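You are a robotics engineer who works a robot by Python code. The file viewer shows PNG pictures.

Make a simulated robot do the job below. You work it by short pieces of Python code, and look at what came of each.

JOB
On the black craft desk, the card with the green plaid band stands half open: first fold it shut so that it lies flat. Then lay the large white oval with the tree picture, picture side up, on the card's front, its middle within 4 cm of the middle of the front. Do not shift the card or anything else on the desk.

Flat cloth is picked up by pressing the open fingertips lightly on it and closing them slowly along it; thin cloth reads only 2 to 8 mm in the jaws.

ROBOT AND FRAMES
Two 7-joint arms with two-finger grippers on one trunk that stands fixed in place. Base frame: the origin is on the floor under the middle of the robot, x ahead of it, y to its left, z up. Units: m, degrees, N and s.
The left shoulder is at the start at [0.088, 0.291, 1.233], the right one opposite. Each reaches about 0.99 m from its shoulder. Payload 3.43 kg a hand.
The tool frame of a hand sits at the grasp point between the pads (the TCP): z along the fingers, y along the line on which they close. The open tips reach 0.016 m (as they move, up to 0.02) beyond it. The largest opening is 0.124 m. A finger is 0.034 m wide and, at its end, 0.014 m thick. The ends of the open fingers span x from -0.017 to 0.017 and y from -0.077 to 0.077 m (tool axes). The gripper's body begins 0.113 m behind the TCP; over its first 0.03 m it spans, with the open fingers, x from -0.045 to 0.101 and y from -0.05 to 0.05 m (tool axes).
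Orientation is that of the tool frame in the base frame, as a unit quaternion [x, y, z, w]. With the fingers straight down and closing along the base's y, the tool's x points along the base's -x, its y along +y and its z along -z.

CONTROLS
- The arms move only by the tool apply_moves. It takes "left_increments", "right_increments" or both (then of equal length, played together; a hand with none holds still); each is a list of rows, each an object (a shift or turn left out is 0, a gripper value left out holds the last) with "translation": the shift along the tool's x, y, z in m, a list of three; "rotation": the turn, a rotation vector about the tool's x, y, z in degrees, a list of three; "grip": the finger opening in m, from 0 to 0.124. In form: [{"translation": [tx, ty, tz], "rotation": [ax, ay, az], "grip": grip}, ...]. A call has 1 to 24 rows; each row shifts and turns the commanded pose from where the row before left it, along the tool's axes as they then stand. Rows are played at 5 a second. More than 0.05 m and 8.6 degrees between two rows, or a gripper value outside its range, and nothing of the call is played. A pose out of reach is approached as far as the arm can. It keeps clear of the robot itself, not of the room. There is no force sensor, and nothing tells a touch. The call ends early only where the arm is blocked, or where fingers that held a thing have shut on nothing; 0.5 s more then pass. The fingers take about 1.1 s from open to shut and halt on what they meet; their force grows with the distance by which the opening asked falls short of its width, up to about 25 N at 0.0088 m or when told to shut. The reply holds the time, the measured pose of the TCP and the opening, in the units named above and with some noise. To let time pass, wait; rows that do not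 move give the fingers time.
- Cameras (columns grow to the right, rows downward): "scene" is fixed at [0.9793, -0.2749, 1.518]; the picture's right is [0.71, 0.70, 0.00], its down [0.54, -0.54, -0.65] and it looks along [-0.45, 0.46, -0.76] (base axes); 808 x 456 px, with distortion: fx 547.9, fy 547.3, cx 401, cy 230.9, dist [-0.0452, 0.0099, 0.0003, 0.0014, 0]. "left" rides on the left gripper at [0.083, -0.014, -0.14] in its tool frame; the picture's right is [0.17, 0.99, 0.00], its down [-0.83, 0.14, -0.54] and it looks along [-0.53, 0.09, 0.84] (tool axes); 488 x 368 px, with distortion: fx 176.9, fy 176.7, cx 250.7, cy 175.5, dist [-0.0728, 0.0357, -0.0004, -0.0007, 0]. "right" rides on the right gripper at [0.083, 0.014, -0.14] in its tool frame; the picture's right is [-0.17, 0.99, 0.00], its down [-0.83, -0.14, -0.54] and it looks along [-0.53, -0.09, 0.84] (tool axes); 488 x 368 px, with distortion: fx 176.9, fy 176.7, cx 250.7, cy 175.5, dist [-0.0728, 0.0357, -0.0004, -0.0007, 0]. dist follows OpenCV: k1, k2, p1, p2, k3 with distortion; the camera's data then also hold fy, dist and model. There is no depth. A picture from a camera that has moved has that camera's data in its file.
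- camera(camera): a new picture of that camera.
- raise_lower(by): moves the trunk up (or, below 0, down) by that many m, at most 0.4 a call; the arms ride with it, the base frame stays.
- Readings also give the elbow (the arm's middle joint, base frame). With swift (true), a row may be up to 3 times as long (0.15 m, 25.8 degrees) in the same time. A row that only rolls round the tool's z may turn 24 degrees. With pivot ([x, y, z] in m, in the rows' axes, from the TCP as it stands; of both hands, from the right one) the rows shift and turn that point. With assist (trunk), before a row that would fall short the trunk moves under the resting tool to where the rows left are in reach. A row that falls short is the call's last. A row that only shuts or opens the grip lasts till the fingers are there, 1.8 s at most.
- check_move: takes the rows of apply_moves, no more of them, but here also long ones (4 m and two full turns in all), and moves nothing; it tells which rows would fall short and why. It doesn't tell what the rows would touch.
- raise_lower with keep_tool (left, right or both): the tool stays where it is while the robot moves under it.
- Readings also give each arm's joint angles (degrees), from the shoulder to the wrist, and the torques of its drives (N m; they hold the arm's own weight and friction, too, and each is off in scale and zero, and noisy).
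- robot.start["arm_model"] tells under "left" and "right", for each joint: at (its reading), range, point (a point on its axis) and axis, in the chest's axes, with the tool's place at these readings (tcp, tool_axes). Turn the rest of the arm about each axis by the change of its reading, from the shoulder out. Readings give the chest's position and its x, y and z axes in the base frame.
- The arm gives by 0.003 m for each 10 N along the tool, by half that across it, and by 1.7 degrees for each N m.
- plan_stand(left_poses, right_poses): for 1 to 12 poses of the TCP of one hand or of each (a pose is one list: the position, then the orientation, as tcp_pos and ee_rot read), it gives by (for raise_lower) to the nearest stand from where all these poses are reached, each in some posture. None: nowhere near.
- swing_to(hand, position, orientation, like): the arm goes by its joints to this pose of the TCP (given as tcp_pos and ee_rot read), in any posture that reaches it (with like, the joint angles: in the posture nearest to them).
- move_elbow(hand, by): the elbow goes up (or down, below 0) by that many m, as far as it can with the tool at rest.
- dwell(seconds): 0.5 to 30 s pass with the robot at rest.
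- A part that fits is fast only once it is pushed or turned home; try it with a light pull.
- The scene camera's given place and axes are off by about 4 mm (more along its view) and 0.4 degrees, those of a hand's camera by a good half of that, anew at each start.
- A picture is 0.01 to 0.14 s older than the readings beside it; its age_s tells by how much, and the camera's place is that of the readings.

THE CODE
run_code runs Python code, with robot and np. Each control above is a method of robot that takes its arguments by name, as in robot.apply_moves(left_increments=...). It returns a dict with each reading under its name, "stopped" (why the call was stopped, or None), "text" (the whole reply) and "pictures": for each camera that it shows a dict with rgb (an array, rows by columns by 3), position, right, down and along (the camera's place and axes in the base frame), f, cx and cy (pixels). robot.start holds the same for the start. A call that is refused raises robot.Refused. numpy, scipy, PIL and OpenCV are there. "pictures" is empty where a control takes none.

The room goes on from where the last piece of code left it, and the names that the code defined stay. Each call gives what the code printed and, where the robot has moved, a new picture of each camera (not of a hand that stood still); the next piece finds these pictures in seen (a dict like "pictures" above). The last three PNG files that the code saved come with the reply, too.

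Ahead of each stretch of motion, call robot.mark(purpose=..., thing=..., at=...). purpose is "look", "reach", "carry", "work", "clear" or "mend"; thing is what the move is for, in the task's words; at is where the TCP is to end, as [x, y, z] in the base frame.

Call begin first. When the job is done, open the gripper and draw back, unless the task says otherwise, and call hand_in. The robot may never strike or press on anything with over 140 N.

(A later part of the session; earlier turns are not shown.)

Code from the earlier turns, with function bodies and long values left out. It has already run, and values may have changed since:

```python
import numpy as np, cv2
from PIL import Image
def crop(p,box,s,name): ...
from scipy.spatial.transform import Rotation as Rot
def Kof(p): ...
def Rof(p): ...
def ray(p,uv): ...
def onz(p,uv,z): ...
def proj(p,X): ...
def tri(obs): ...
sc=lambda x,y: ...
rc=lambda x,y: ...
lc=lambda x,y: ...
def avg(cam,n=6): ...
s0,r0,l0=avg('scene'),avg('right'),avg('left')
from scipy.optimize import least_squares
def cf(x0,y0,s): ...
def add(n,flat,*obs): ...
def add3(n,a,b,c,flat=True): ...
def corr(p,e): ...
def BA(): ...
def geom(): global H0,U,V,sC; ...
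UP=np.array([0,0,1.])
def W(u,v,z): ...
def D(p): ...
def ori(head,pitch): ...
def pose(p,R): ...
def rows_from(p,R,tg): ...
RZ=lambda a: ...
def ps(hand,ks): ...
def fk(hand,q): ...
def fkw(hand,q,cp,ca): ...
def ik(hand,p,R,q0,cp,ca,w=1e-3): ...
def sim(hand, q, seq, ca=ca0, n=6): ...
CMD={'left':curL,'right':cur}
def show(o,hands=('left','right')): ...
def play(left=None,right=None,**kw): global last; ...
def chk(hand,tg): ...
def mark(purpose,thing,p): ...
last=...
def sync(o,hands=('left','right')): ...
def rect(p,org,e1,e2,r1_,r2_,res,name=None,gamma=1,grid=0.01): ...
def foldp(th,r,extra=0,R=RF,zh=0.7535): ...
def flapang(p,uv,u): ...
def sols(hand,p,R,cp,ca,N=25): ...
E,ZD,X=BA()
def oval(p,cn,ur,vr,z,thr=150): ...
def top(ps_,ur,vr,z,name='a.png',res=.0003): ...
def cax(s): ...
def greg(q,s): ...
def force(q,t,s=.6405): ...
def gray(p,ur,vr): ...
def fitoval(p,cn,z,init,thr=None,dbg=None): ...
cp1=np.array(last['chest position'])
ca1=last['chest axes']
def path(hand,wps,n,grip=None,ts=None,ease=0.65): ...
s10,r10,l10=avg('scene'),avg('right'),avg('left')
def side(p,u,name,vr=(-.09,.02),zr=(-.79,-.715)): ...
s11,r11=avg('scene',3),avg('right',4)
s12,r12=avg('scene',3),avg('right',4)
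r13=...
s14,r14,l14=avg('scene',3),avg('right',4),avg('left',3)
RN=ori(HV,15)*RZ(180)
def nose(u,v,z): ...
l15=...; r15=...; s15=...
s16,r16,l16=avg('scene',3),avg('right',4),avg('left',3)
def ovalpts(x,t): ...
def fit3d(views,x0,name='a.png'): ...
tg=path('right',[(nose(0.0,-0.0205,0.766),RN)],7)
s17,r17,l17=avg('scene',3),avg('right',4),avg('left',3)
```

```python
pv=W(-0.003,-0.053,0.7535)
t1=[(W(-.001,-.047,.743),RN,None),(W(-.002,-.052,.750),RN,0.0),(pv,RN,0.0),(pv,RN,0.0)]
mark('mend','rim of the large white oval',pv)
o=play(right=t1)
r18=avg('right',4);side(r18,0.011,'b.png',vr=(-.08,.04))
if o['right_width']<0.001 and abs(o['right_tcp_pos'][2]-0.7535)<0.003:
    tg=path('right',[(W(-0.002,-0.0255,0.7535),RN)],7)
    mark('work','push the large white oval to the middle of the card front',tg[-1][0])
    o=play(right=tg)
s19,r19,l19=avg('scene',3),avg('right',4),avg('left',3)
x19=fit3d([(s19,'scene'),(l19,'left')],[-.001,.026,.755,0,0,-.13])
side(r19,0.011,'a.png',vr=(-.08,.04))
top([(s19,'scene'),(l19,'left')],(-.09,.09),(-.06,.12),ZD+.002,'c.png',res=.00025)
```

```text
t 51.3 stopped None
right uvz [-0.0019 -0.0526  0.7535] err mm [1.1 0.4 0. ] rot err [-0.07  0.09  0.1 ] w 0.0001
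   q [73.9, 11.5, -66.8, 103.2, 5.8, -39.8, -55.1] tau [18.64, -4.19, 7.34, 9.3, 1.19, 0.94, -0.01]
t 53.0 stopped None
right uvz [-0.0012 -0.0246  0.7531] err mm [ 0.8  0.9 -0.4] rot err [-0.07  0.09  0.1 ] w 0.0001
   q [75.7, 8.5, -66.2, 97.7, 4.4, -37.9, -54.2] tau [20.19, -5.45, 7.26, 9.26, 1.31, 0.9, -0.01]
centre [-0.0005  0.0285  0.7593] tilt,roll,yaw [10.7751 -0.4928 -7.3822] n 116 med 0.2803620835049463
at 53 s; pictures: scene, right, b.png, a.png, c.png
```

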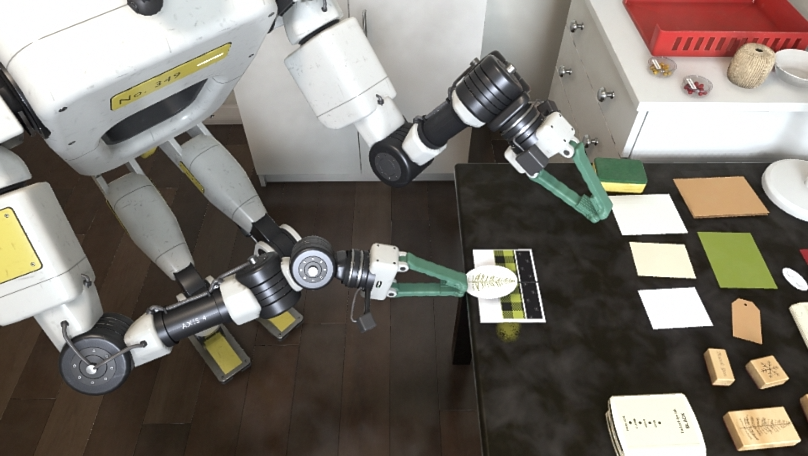

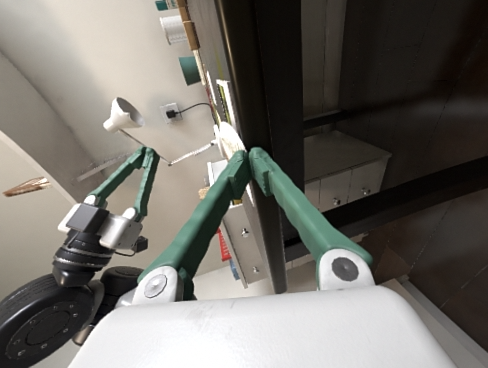

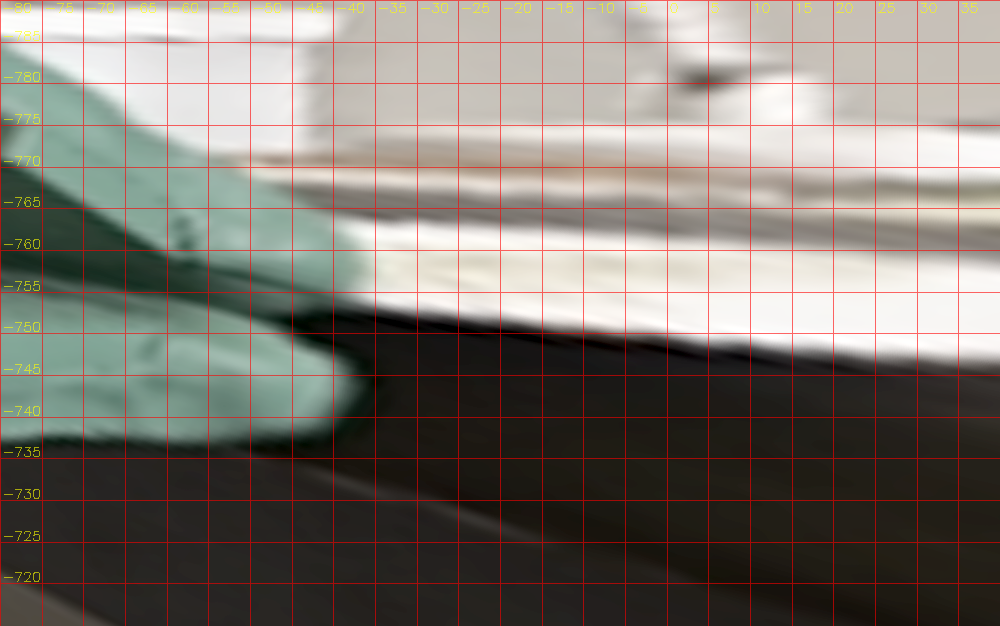

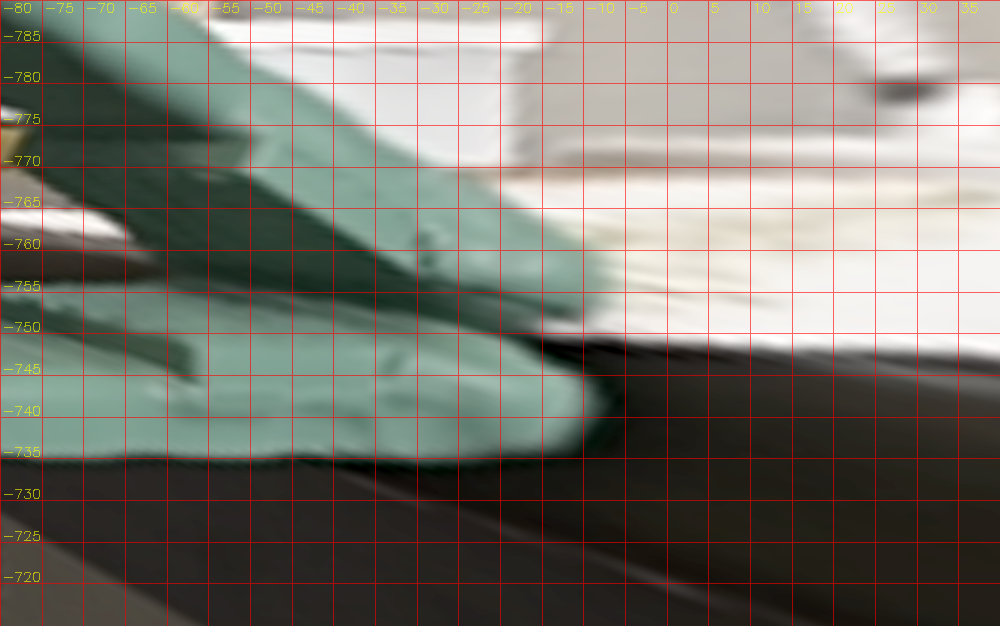

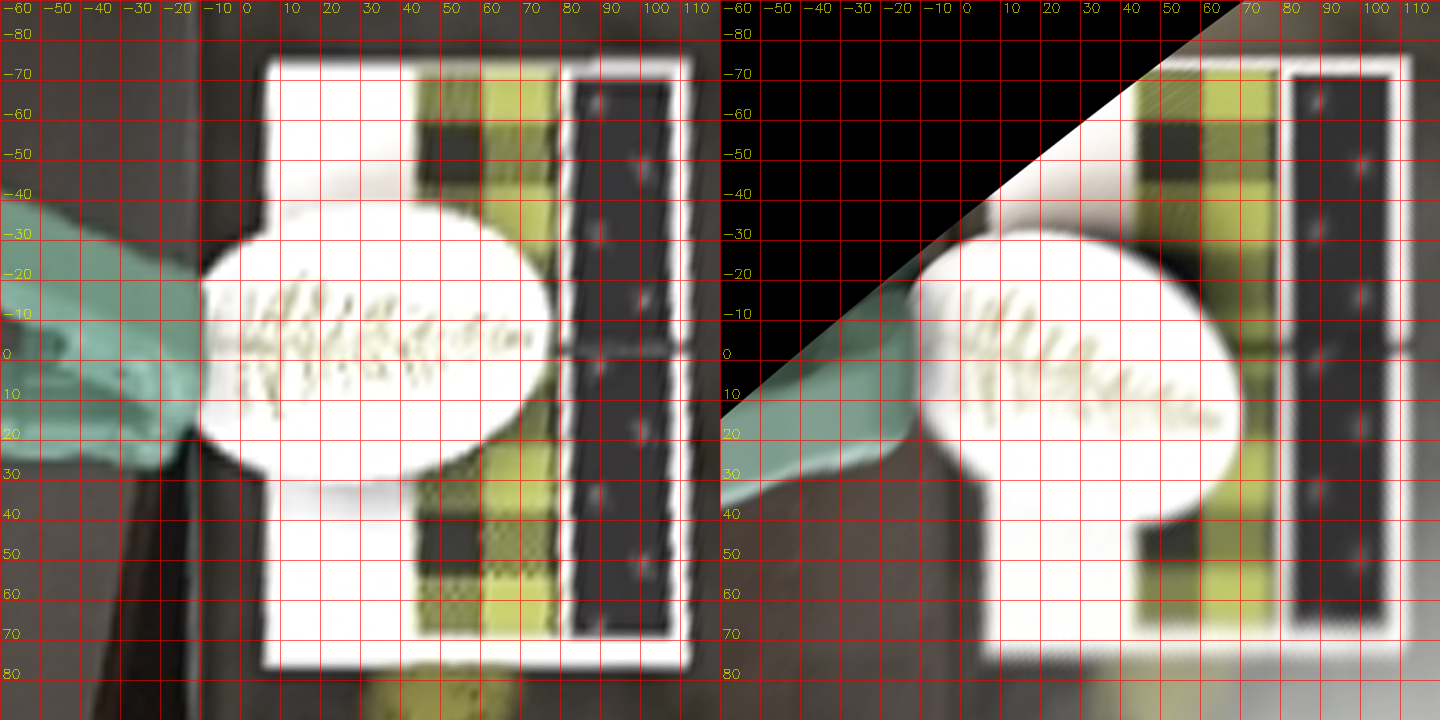

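```python
def cardpos(p):
    im=rect(corr(p,E['scene']),W(0,0,ZD),V,U,(-.008,.13),(-.09,.09),.00025,grid=0).astype(float).min(2)
    out=[]
    for u0,u1 in ((-.07,-.055),(.055,.07)):
        g=im[int((u0+.09)/.00025):int((u1+.09)/.00025)].mean(0);k=np.where(g>140)[0];out+= [(-.008+k[0]*.00025)*1000,(-.008+k[-1]*.00025)*1000] if len(k) else [np.nan]*2
    g=im[:,int(.020/.00025):int(.036/.00025)].mean(1);k=np.where(g>140)[0];out+=[(-.09+k[0]*.00025)*1000,(-.09+k[-1]*.00025)*1000]
    return np.round(out,1)
print('start',cardpos(s0),'folded',cardpos(s10),'now',cardpos(s19))
print(last['text'])
qL=np.array(last['left_joint angles'])
for h,pt in ((45,55),(45,50),(25,50),(10,50),(10,55)):
    R_=ori(h,pt);print(h,pt);sim('left',qL,[(*CMD['left'],cp1),(W(0,.135,.768),R_,cp1),(W(0,.115,.768),R_,cp1)],ca=ca1)
    chk('left',[(W(0,.135,.79),R_),(W(0,.135,.768),R_),(W(0,.115,.768),R_)])
```

```text
start [ -0.5 104.8  -0.3 105.5 -90.   74.8] folded [ -0.7 104.8  -0.3 105.5 -75.8  75.3] now [  7.  112.5   7.  112.5 -75.8  75.3]
t: 53.0
left_tcp_pos: [0.7909, 0.3354, 0.9083]
left_ee_rot: [0.556, 0.687, 0.364, 0.295]
left_width: 0.0001
left_joint angles: [80.6, 1.9, 10.5, 108.8, -61.4, -96.1, -31.7]
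left_joint torques: [34.36, 1.4, -2.06, 5.67, 0.9, 0.8, 0.09]
left_elbow: [0.3977, 0.3094, 0.7862]
right_tcp_pos: [0.6664, 0.1712, 0.7531]
right_ee_rot: [0.733, -0.305, 0.233, -0.562]
right_width: 0.0001
right_joint angles: [75.7, 8.5, -66.2, 97.7, 4.4, -37.9, -54.2]
right_joint torques: [20.19, -5.45, 7.26, 9.26, 1.31, 0.9, -0.01]
right_elbow: [0.3609, -0.3187, 0.7534]
right joints allow a turn about the tool's z of: [100.0, -190.0]
trunk travel left (down, up): [-0.211, 0.38]
chest position: [0.1083, 0.0005, 1.073]
chest axes: [[0.7665, -0.0001, -0.6422], [0.0, 1.0, -0.0001], [0.6422, 0.0, 0.7665]]
45 55
[  84.    4.  -13.   85.  -45. -113.    4.] 0.0 elbow [0.4131 0.3095 0.8056]
[  82.    3.  -14.   88.  -44. -115.    4.] 0.0 elbow [0.4059 0.301  0.7972]
every row is in reach
45 50
[  84.    7.  -19.   87.  -46. -111.    9.] 0.0 elbow [0.4104 0.3268 0.8044]
[  82.    5.  -19.   90.  -46. -114.    9.] 0.0 elbow [0.4038 0.3173 0.7961]
left hand would fall short: row 3 (row 3: the arm would meet the robot's body; short by 0.006 m and 0.0 degrees; another posture of the arm reaches the last pose; with assist the robot looks for a place from which the rows are in reach)
25 50
[  78.    6.   -8.   95.  -54. -102.   -9.] 0.0 elbow [0.3826 0.3272 0.7763]
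[  76.    4.   -9.   98.  -53. -104.   -9.] 0.0 elbow [0.3751 0.3156 0.7684]
every row is in reach
10 50
[ 75.   1.   5.  98. -60. -96. -27.] 0.0 elbow [0.3685 0.2996 0.762 ]
[ 73.  -1.   5. 101. -60. -98. -27.] 0.0 elbow [0.3598 0.2853 0.755 ]
every row is in reach
10 55
[  77.   -4.   10.   95.  -59. -102.  -33.] 0.0 elbow [0.3816 0.2702 0.7739]
[  76.   -6.   10.   98.  -59. -104.  -34.] 0.0 elbow [0.3725 0.2558 0.7674]
every row is in reach
at 53 s; pictures: scene
```

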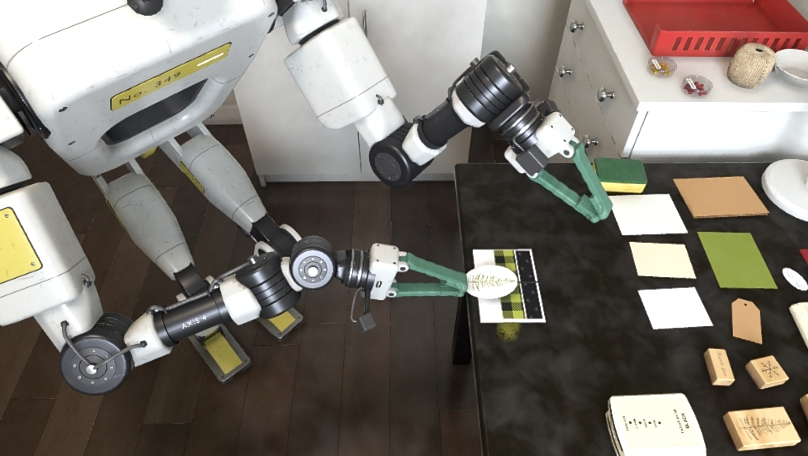

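```python
RB=ori(25,52);pb=W(-0.010,0.137,0.7692)
tl=path('left',[(pb+UP*0.018+V*0.001,RB),(pb,RB)],11,ts=[0,.76,1])
tr=path('right',[(W(-0.002,-0.0255,0.7560),RN)],11)
t=robot.check_move(left_increments=rows_from(*CMD['left'],tl),right_increments=rows_from(*CMD['right'],tr))['text'];print(t)
if 'every row' in t:
    mark('mend','card with the green plaid band',pb)
    o=play(left=tl,right=tr);print(o['left_elbow'])
    s20,r20,l20=avg('scene',3),avg('right',4),avg('left',3)
    x20=fit3d([(s20,'scene'),(l20,'left')],[-.001,.029,.756,0.04,0,-.13]);print(cardpos(s20))
    crop(l20,(100,20,330,270),4,'a.png');crop(r20,(175,60,295,220),6,'b.png')
    top([(s20,'scene'),(l20,'left')],(-.09,.09),(-.04,.15),ZD+.002,'c.png',res=.00025)
```

```text
every row is in reach
t 55.5 stopped None
left uvz [-0.009   0.1366  0.7686] err mm [ 1.  -0.4 -0.6] rot err [-0.39 -0.08  0.06] w 0.0001
   q [76.7, 4.3, -4.7, 96.5, -52.3, -103.7, -13.6] tau [34.35, 0.57, -0.81, 6.93, 0.84, 0.65, 0.17]
right uvz [-0.0024 -0.0256  0.7549] err mm [-0.4 -0.1 -1.1] rot err [-0.07  0.09  0.1 ] w 0.0001
   q [75.7, 8.5, -66.1, 98.4, 4.3, -38.4, -54.2] tau [19.61, -5.79, 6.63, 8.69, 1.47, 0.98, -0.08]
[0.3796, 0.3154, 0.7697]
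centre [-0.      0.0296  0.7557] tilt,roll,yaw [ 3.0014  3.0175 -8.0555] n 93 med 0.17604546728603107
[  8.   45.    7.8 113.2 -75.8  75.3]
at 56 s; pictures: scene, right, left, a.png, b.png, c.png
```

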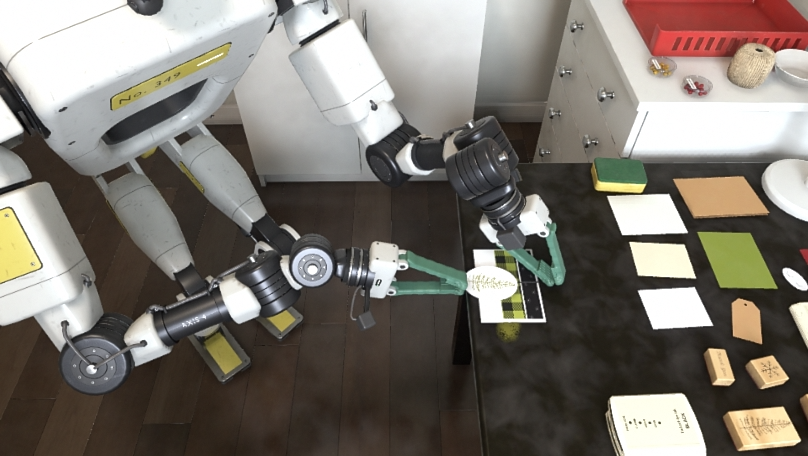

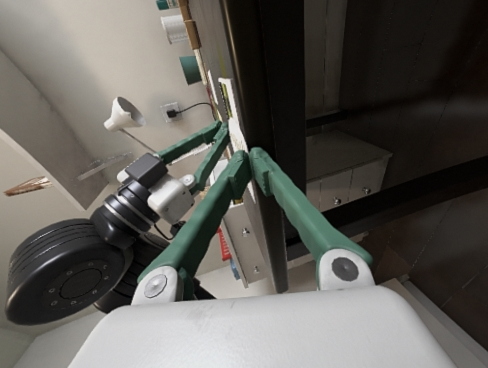

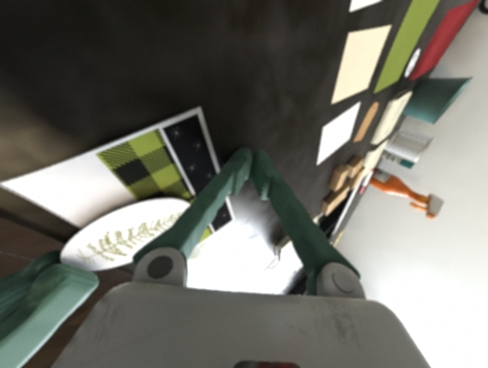

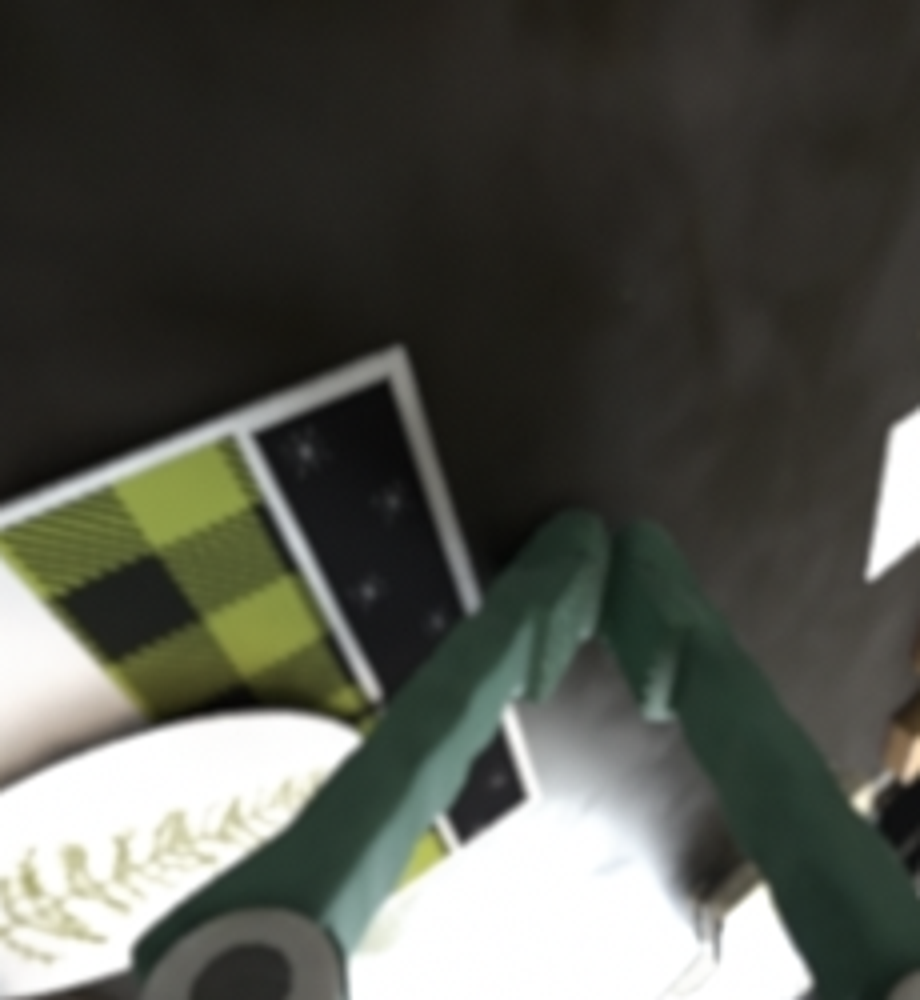

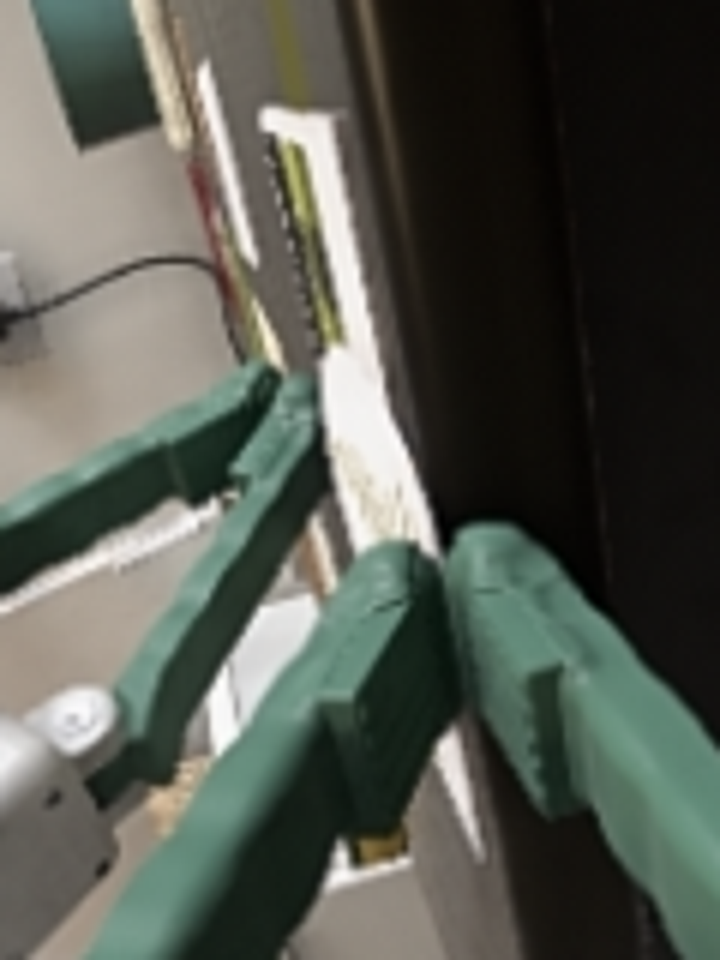

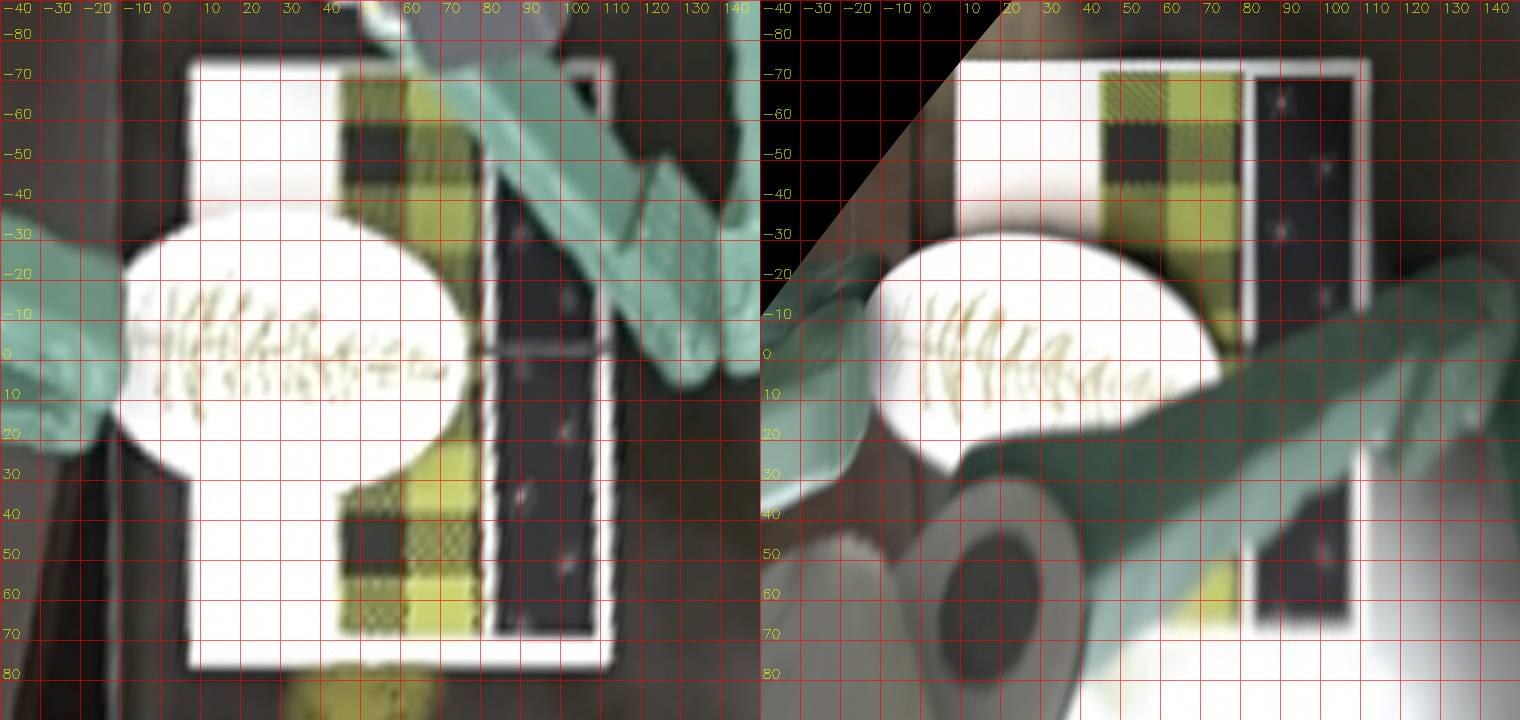

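```python
tl=path('left',[(W(-0.009,0.1195,0.7692),RB)],8)
pr_=W(-0.002,-0.0255,0.7582)
tr=[(W(-0.002,-0.0255,0.7572),RN)]+[(pr_,RN)]*7
mark('mend','nudge the card with the green plaid band back to its place',tl[-1][0])
o=play(left=tl,right=tr)
s21,r21,l21=avg('scene',3),avg('right',4),avg('left',3)
x21=fit3d([(s21,'scene'),(l21,'left')],[-.001,.029,.756,0.0,0,-.13]);print(cardpos(s21))
side(r21,0.011,'a.png',vr=(-.08,.04));crop(r21,(175,60,295,220),6,'b.png')
top([(s21,'scene'),(l21,'left')],(-.09,.09),(-.04,.15),ZD+.002,'c.png',res=.00025)
```

```text
t 57.5 stopped None
left uvz [-0.009   0.1215  0.7678] err mm [ 0.   2.  -1.4] rot err [-0.56 -0.08 -0.04] w 0.0001
   q [75.5, 3.0, -5.1, 98.8, -52.0, -105.4, -13.6] tau [30.72, -2.62, -1.08, 6.39, 0.68, 0.35, 0.07]
right uvz [-0.0033 -0.0276  0.7566] err mm [-1.3 -2.1 -1.6] rot err [-0.05  0.03  0.01] w 0.0001
   q [75.7, 8.6, -66.0, 98.6, 4.1, -38.6, -54.2] tau [20.38, -5.32, 7.52, 8.9, 1.52, 1.04, -0.03]
centre [-0.0057  0.028   0.7551] tilt,roll,yaw [-0.1552  1.9933 -0.0963] n 95 med 0.1577378681747955
[  6.5  43.3   2.  107.5 -78.   72.5]
at 58 s; pictures: scene, left, a.png, b.png, c.png
```

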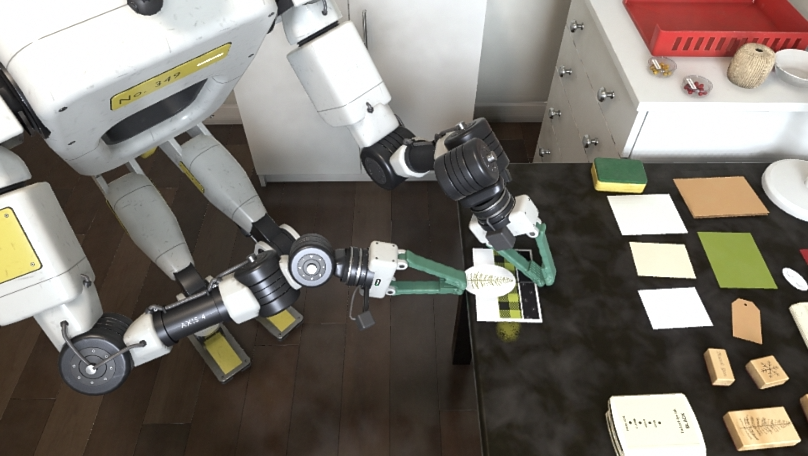

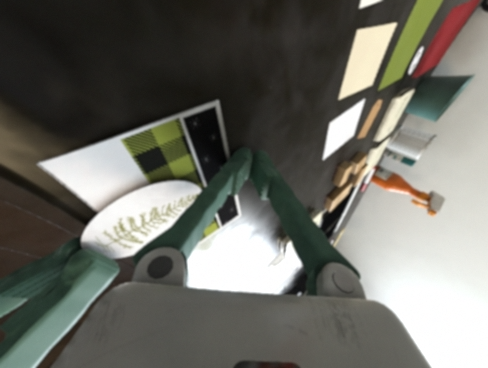

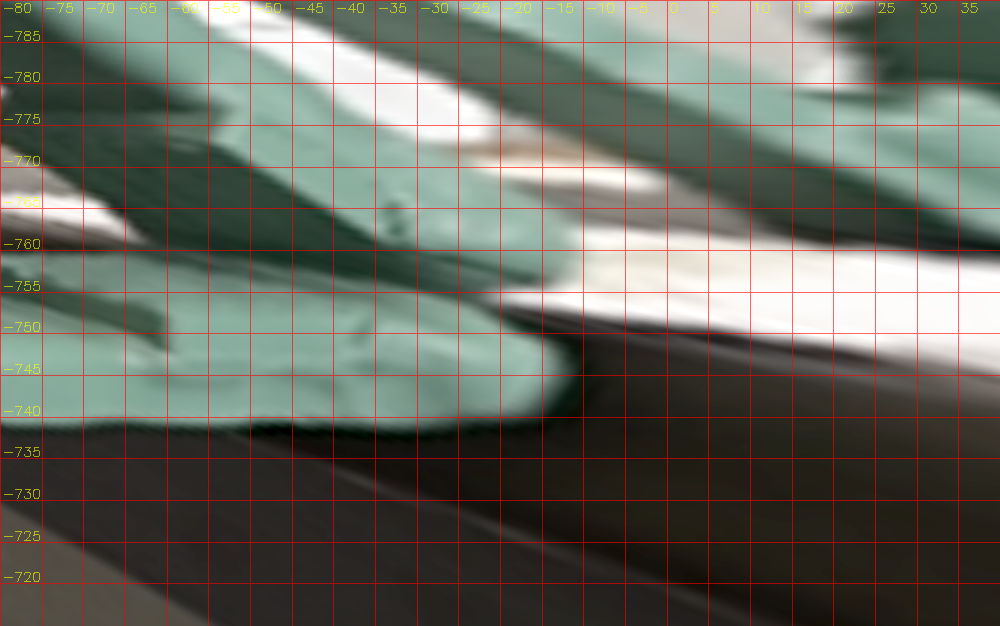

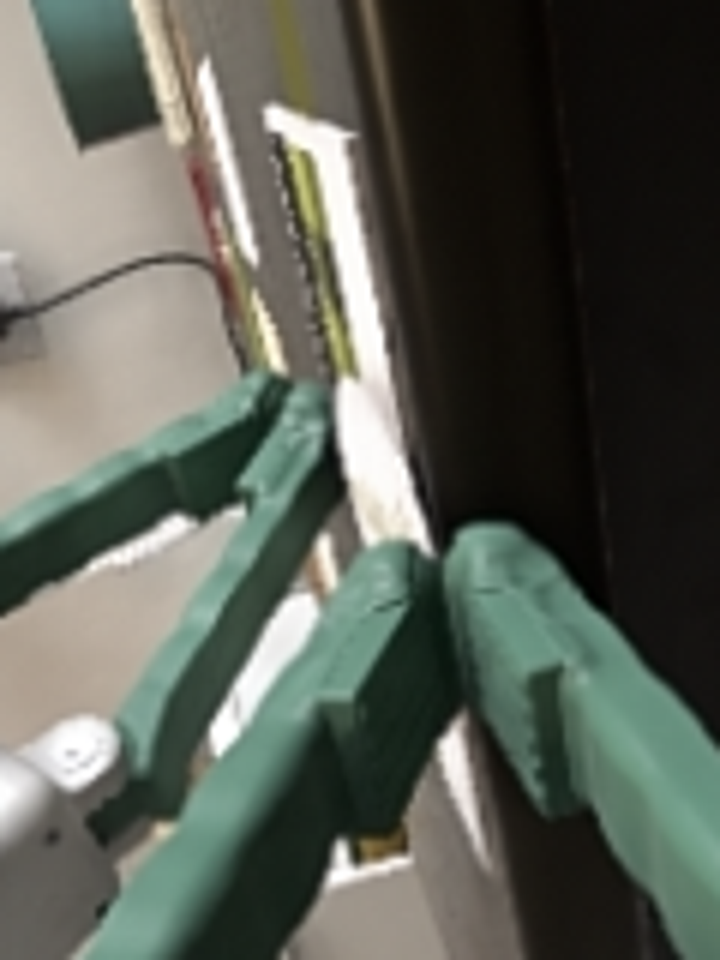

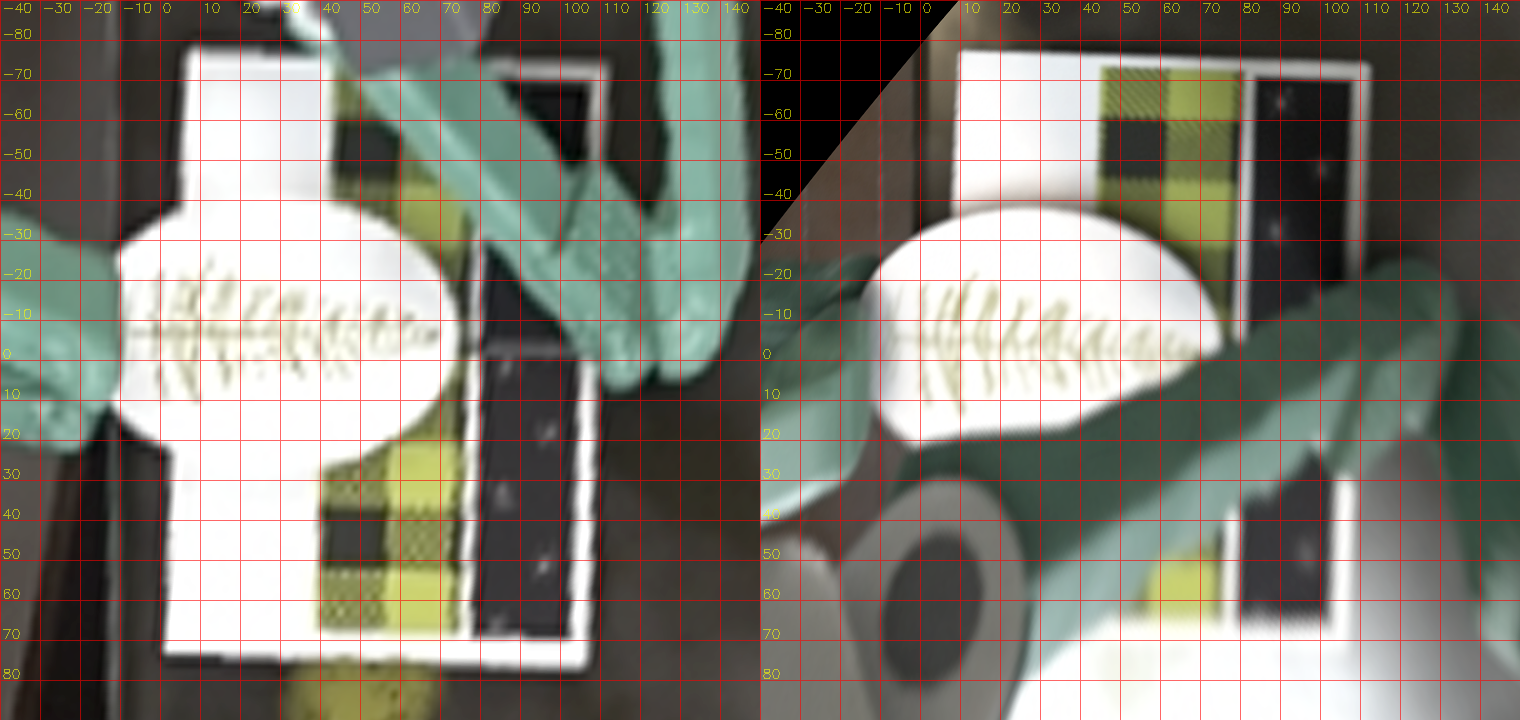

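```python
tl=path('left',[(W(-0.012,0.1245,0.7705),RB),(W(-0.024,0.1245,0.7700),RB),(W(-0.024,0.1163,0.7697),RB)],10,ts=[0,.2,.5,1])
tr=path('right',[(W(-0.002,-0.0238,0.7578),RN)],10)
mark('mend','nudge the card with the green plaid band back to its place',tl[-1][0])
o=play(left=tl,right=tr)
s22,r22,l22=avg('scene',3),avg('right',4),avg('left',3)
x22=fit3d([(s22,'scene'),(l22,'left')],[-.005,.029,.755,0.0,0,0]);print(cardpos(s22))
side(r22,0.011,'a.png',vr=(-.08,.04))
top([(s22,'scene'),(l22,'left')],(-.09,.09),(-.04,.15),ZD+.002,'c.png',res=.00025)
```

```text
t 59.9 stopped None
left uvz [-0.0252  0.1151  0.7693] err mm [-1.2 -1.2 -0.4] rot err [-0.56 -0.08 -0.04] w 0.0001
   q [73.6, 1.1, -1.4, 101.9, -55.0, -107.3, -14.5] tau [31.06, -1.97, -1.38, 6.14, 0.7, 0.37, 0.08]
right uvz [-0.0014 -0.0259  0.756 ] err mm [ 0.6 -2.1 -1.8] rot err [-0.07  0.09  0.1 ] w 0.0004
   q [75.8, 8.4, -65.9, 98.1, 4.0, -38.3, -54.1] tau [20.56, -6.71, 6.81, 8.43, 1.25, 1.13, -0.01]
centre [-0.0041  0.0291  0.7553] tilt,roll,yaw [ 0.5056  2.6837 -1.2506] n 80 med 0.1383366255047782
[  5.8  42.8   6.  111.3 -77.5  73.8]
at 60 s; pictures: scene, left, a.png, c.png
```

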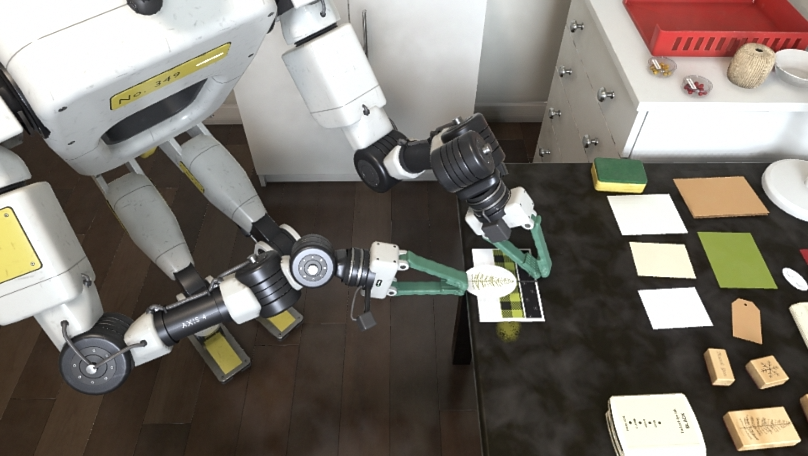

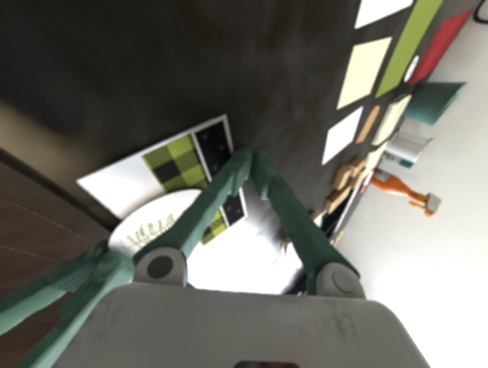

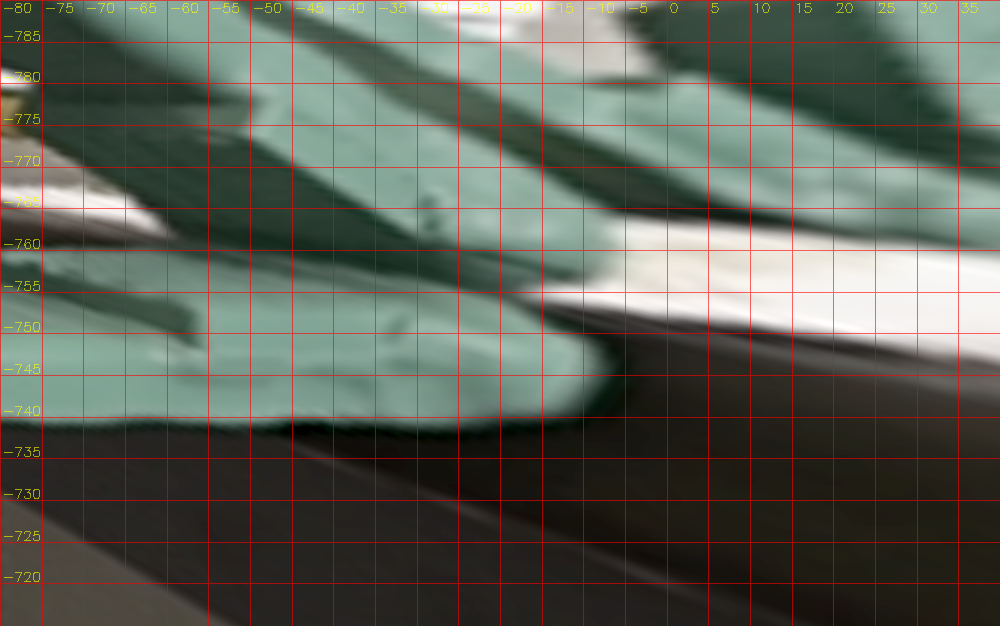

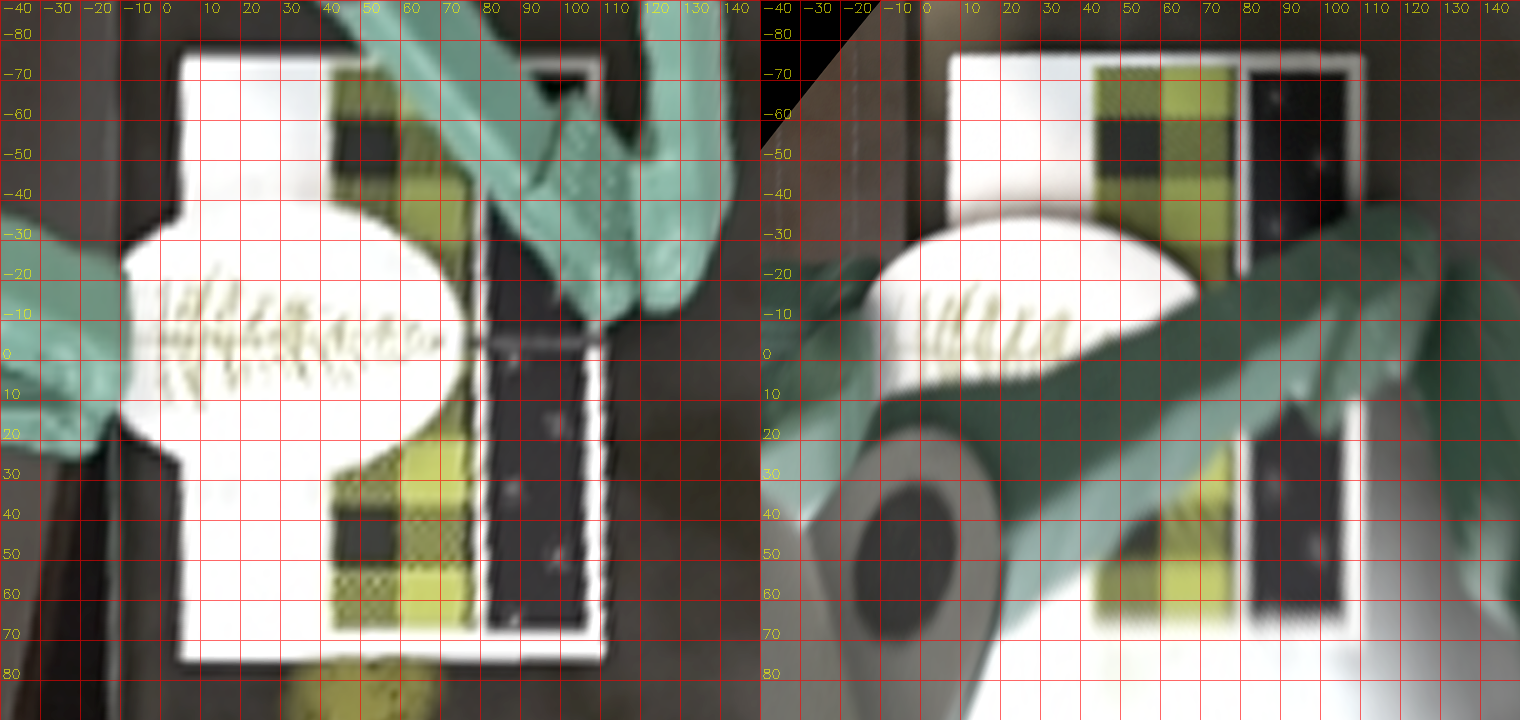

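```python
def enh(p,box,s,g=.45):
    im=np.array(Image.fromarray(p['rgb']).crop(box).resize(((box[2]-box[0])*s*2,(box[3]-box[1])*s),Image.BICUBIC))
    return (255*(im/255.)**g).astype(np.uint8)
Image.fromarray(np.hstack([enh(p,(240,108,262,195),9) for p in (r11,r12,r13,r14)])).save('a.png')
crop(l22,(65,105,255,275),6,'b.png')
Image.fromarray(np.hstack([enh(r15,(198,110,228,180),10,.7),enh(r16,(205,125,240,195),10,.7)])).save('c.png')
print(last['text'])
```

```text
t: 59.9
left_tcp_pos: [0.7482, 0.2869, 0.7693]
left_ee_rot: [0.507, 0.796, 0.278, 0.178]
left_width: 0.0001
left_joint angles: [73.6, 1.1, -1.4, 101.9, -55.0, -107.3, -14.5]
left_joint torques: [31.06, -1.97, -1.38, 6.14, 0.7, 0.37, 0.08]
left_elbow: [0.3618, 0.298, 0.7547]
right_tcp_pos: [0.6653, 0.1705, 0.756]
right_ee_rot: [0.733, -0.305, 0.233, -0.562]
right_width: 0.0004
right_joint angles: [75.8, 8.4, -65.9, 98.1, 4.0, -38.3, -54.1]
right_joint torques: [20.56, -6.71, 6.81, 8.43, 1.25, 1.13, -0.01]
right_elbow: [0.3613, -0.3191, 0.7543]
left joints allow a turn about the tool's z of: [170.0, -260.0]
right joints allow a turn about the tool's z of: [100.0, -190.0]
trunk travel left (down, up): [-0.211, 0.38]
chest position: [0.1079, 0.0003, 1.0732]
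chest axes: [[0.7669, 0.0001, -0.6418], [0.0, 1.0, 0.0001], [0.6418, -0.0001, 0.7669]]
at 60 s; pictures: a.png, b.png, c.png
```

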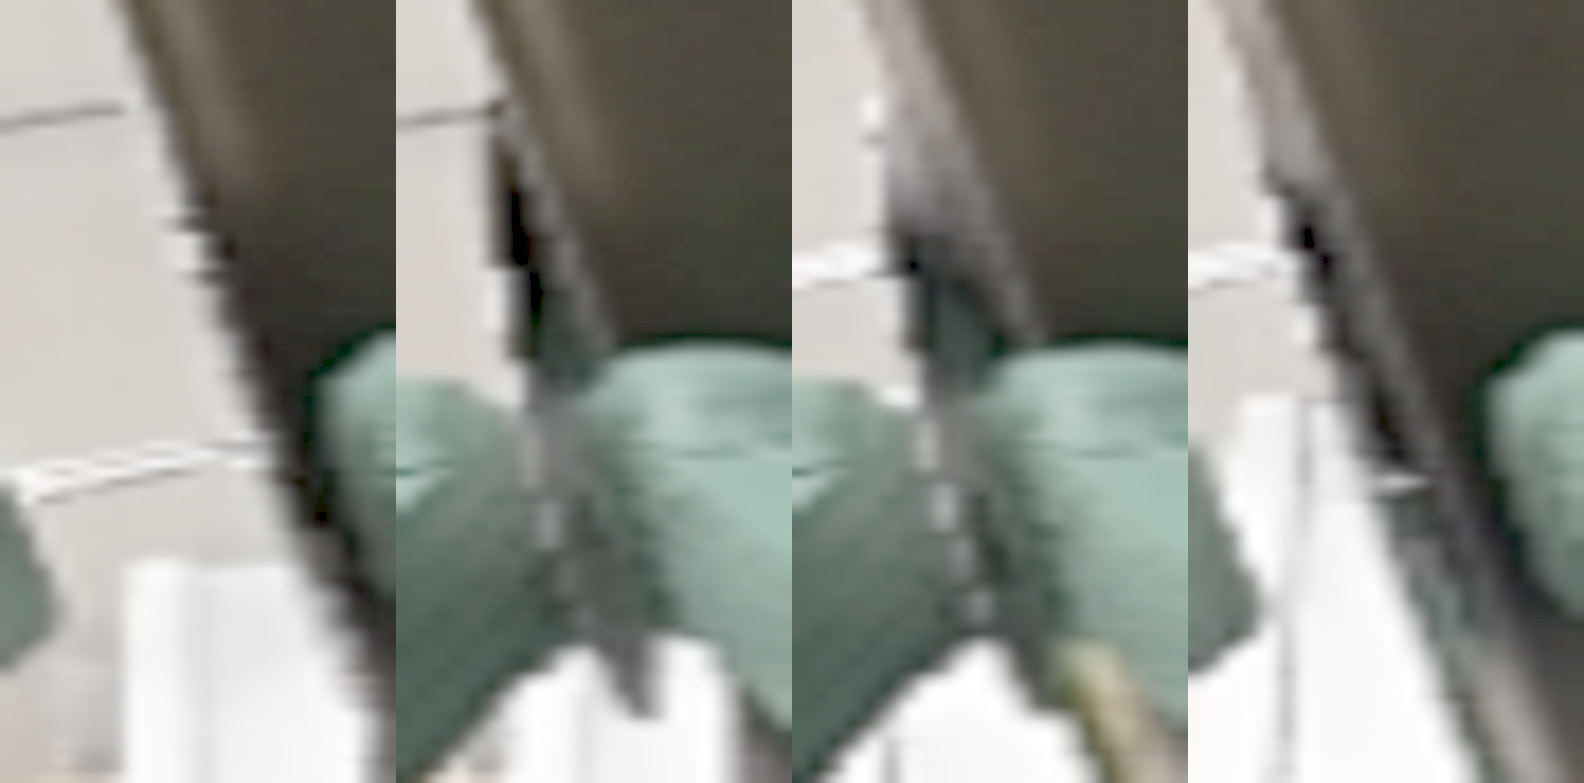

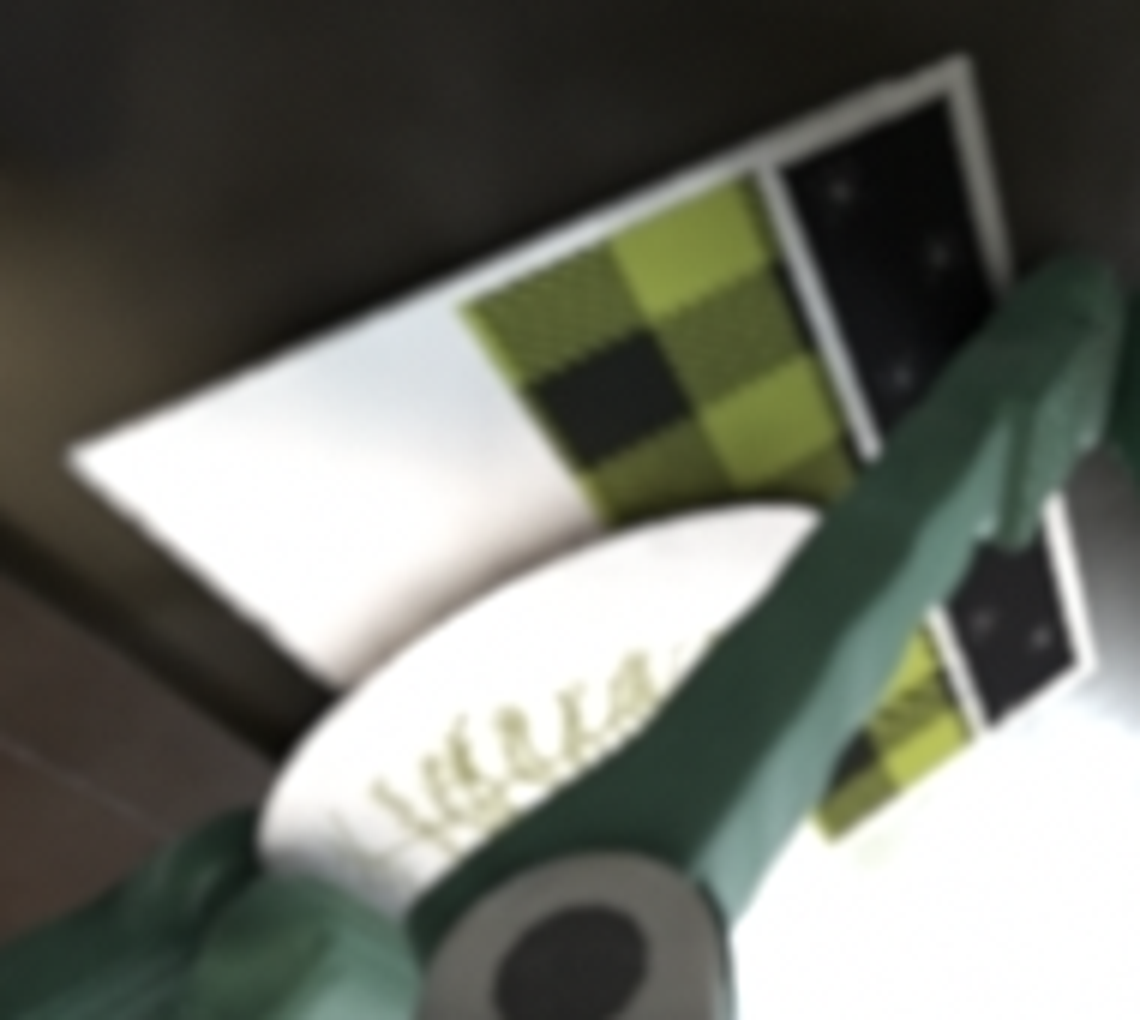

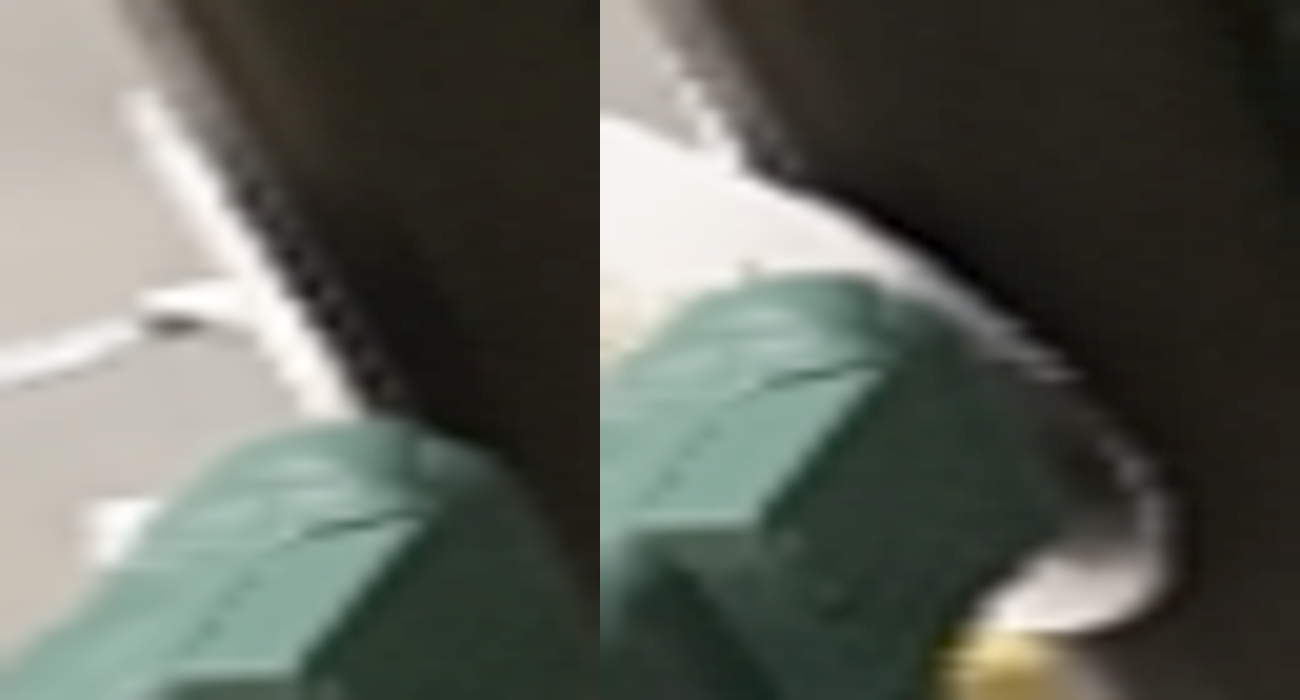

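```python
pl=CMD['left'][0];pr2=W(-0.002,-0.0242,0.7628)
tr=path('right',[(pr2,RN)],3)+[(pr2,RN,None)]*6
tl=[(pl,RB,None)]*4+path('left',[(W(-0.0224,0.1101,0.7695),RB)],5)
mark('mend','nudge the card with the green plaid band back to its place',tl[-1][0])
o=play(left=tl,right=tr)
s23,r23,l23=avg('scene',3),avg('right',4),avg('left',3)
x23=fit3d([(s23,'scene'),(l23,'left')],[-.005,.029,.757,-0.03,0,0]);print(cardpos(s23))
side(r23,0.011,'a.png',vr=(-.08,.04));crop(l23,(65,105,255,275),5,'b.png')
top([(s23,'scene'),(l23,'left')],(-.09,.09),(-.04,.15),ZD+.002,'c.png',res=.00025)
```

```text
t 62.1 stopped None
left uvz [-0.0235  0.1108  0.7702] err mm [-1.1  0.7  0.7] rot err [-0.62 -0.17 -0.07] w 0.0001
   q [73.2, 0.6, -1.9, 102.5, -54.8, -107.9, -14.3] tau [27.93, -1.1, -1.82, 5.29, 0.72, -0.22, -0.03]
right uvz [-0.0028 -0.0255  0.7609] err mm [-0.8 -1.3 -1.9] rot err [-0.07  0.09  0.1 ] w 0.0001
   q [76.0, 8.3, -65.7, 98.6, 3.6, -39.0, -53.9] tau [19.81, -5.06, 6.72, 8.67, 1.36, 0.97, -0.06]
centre [-0.0048  0.0296  0.7572] tilt,roll,yaw [-1.7267  0.9558 -2.8113] n 88 med 0.17390911689005986
[  0.8  37.8   0.5 106.  -75.8  75. ]
at 62 s; pictures: scene, right, left, a.png, b.png, c.png
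```

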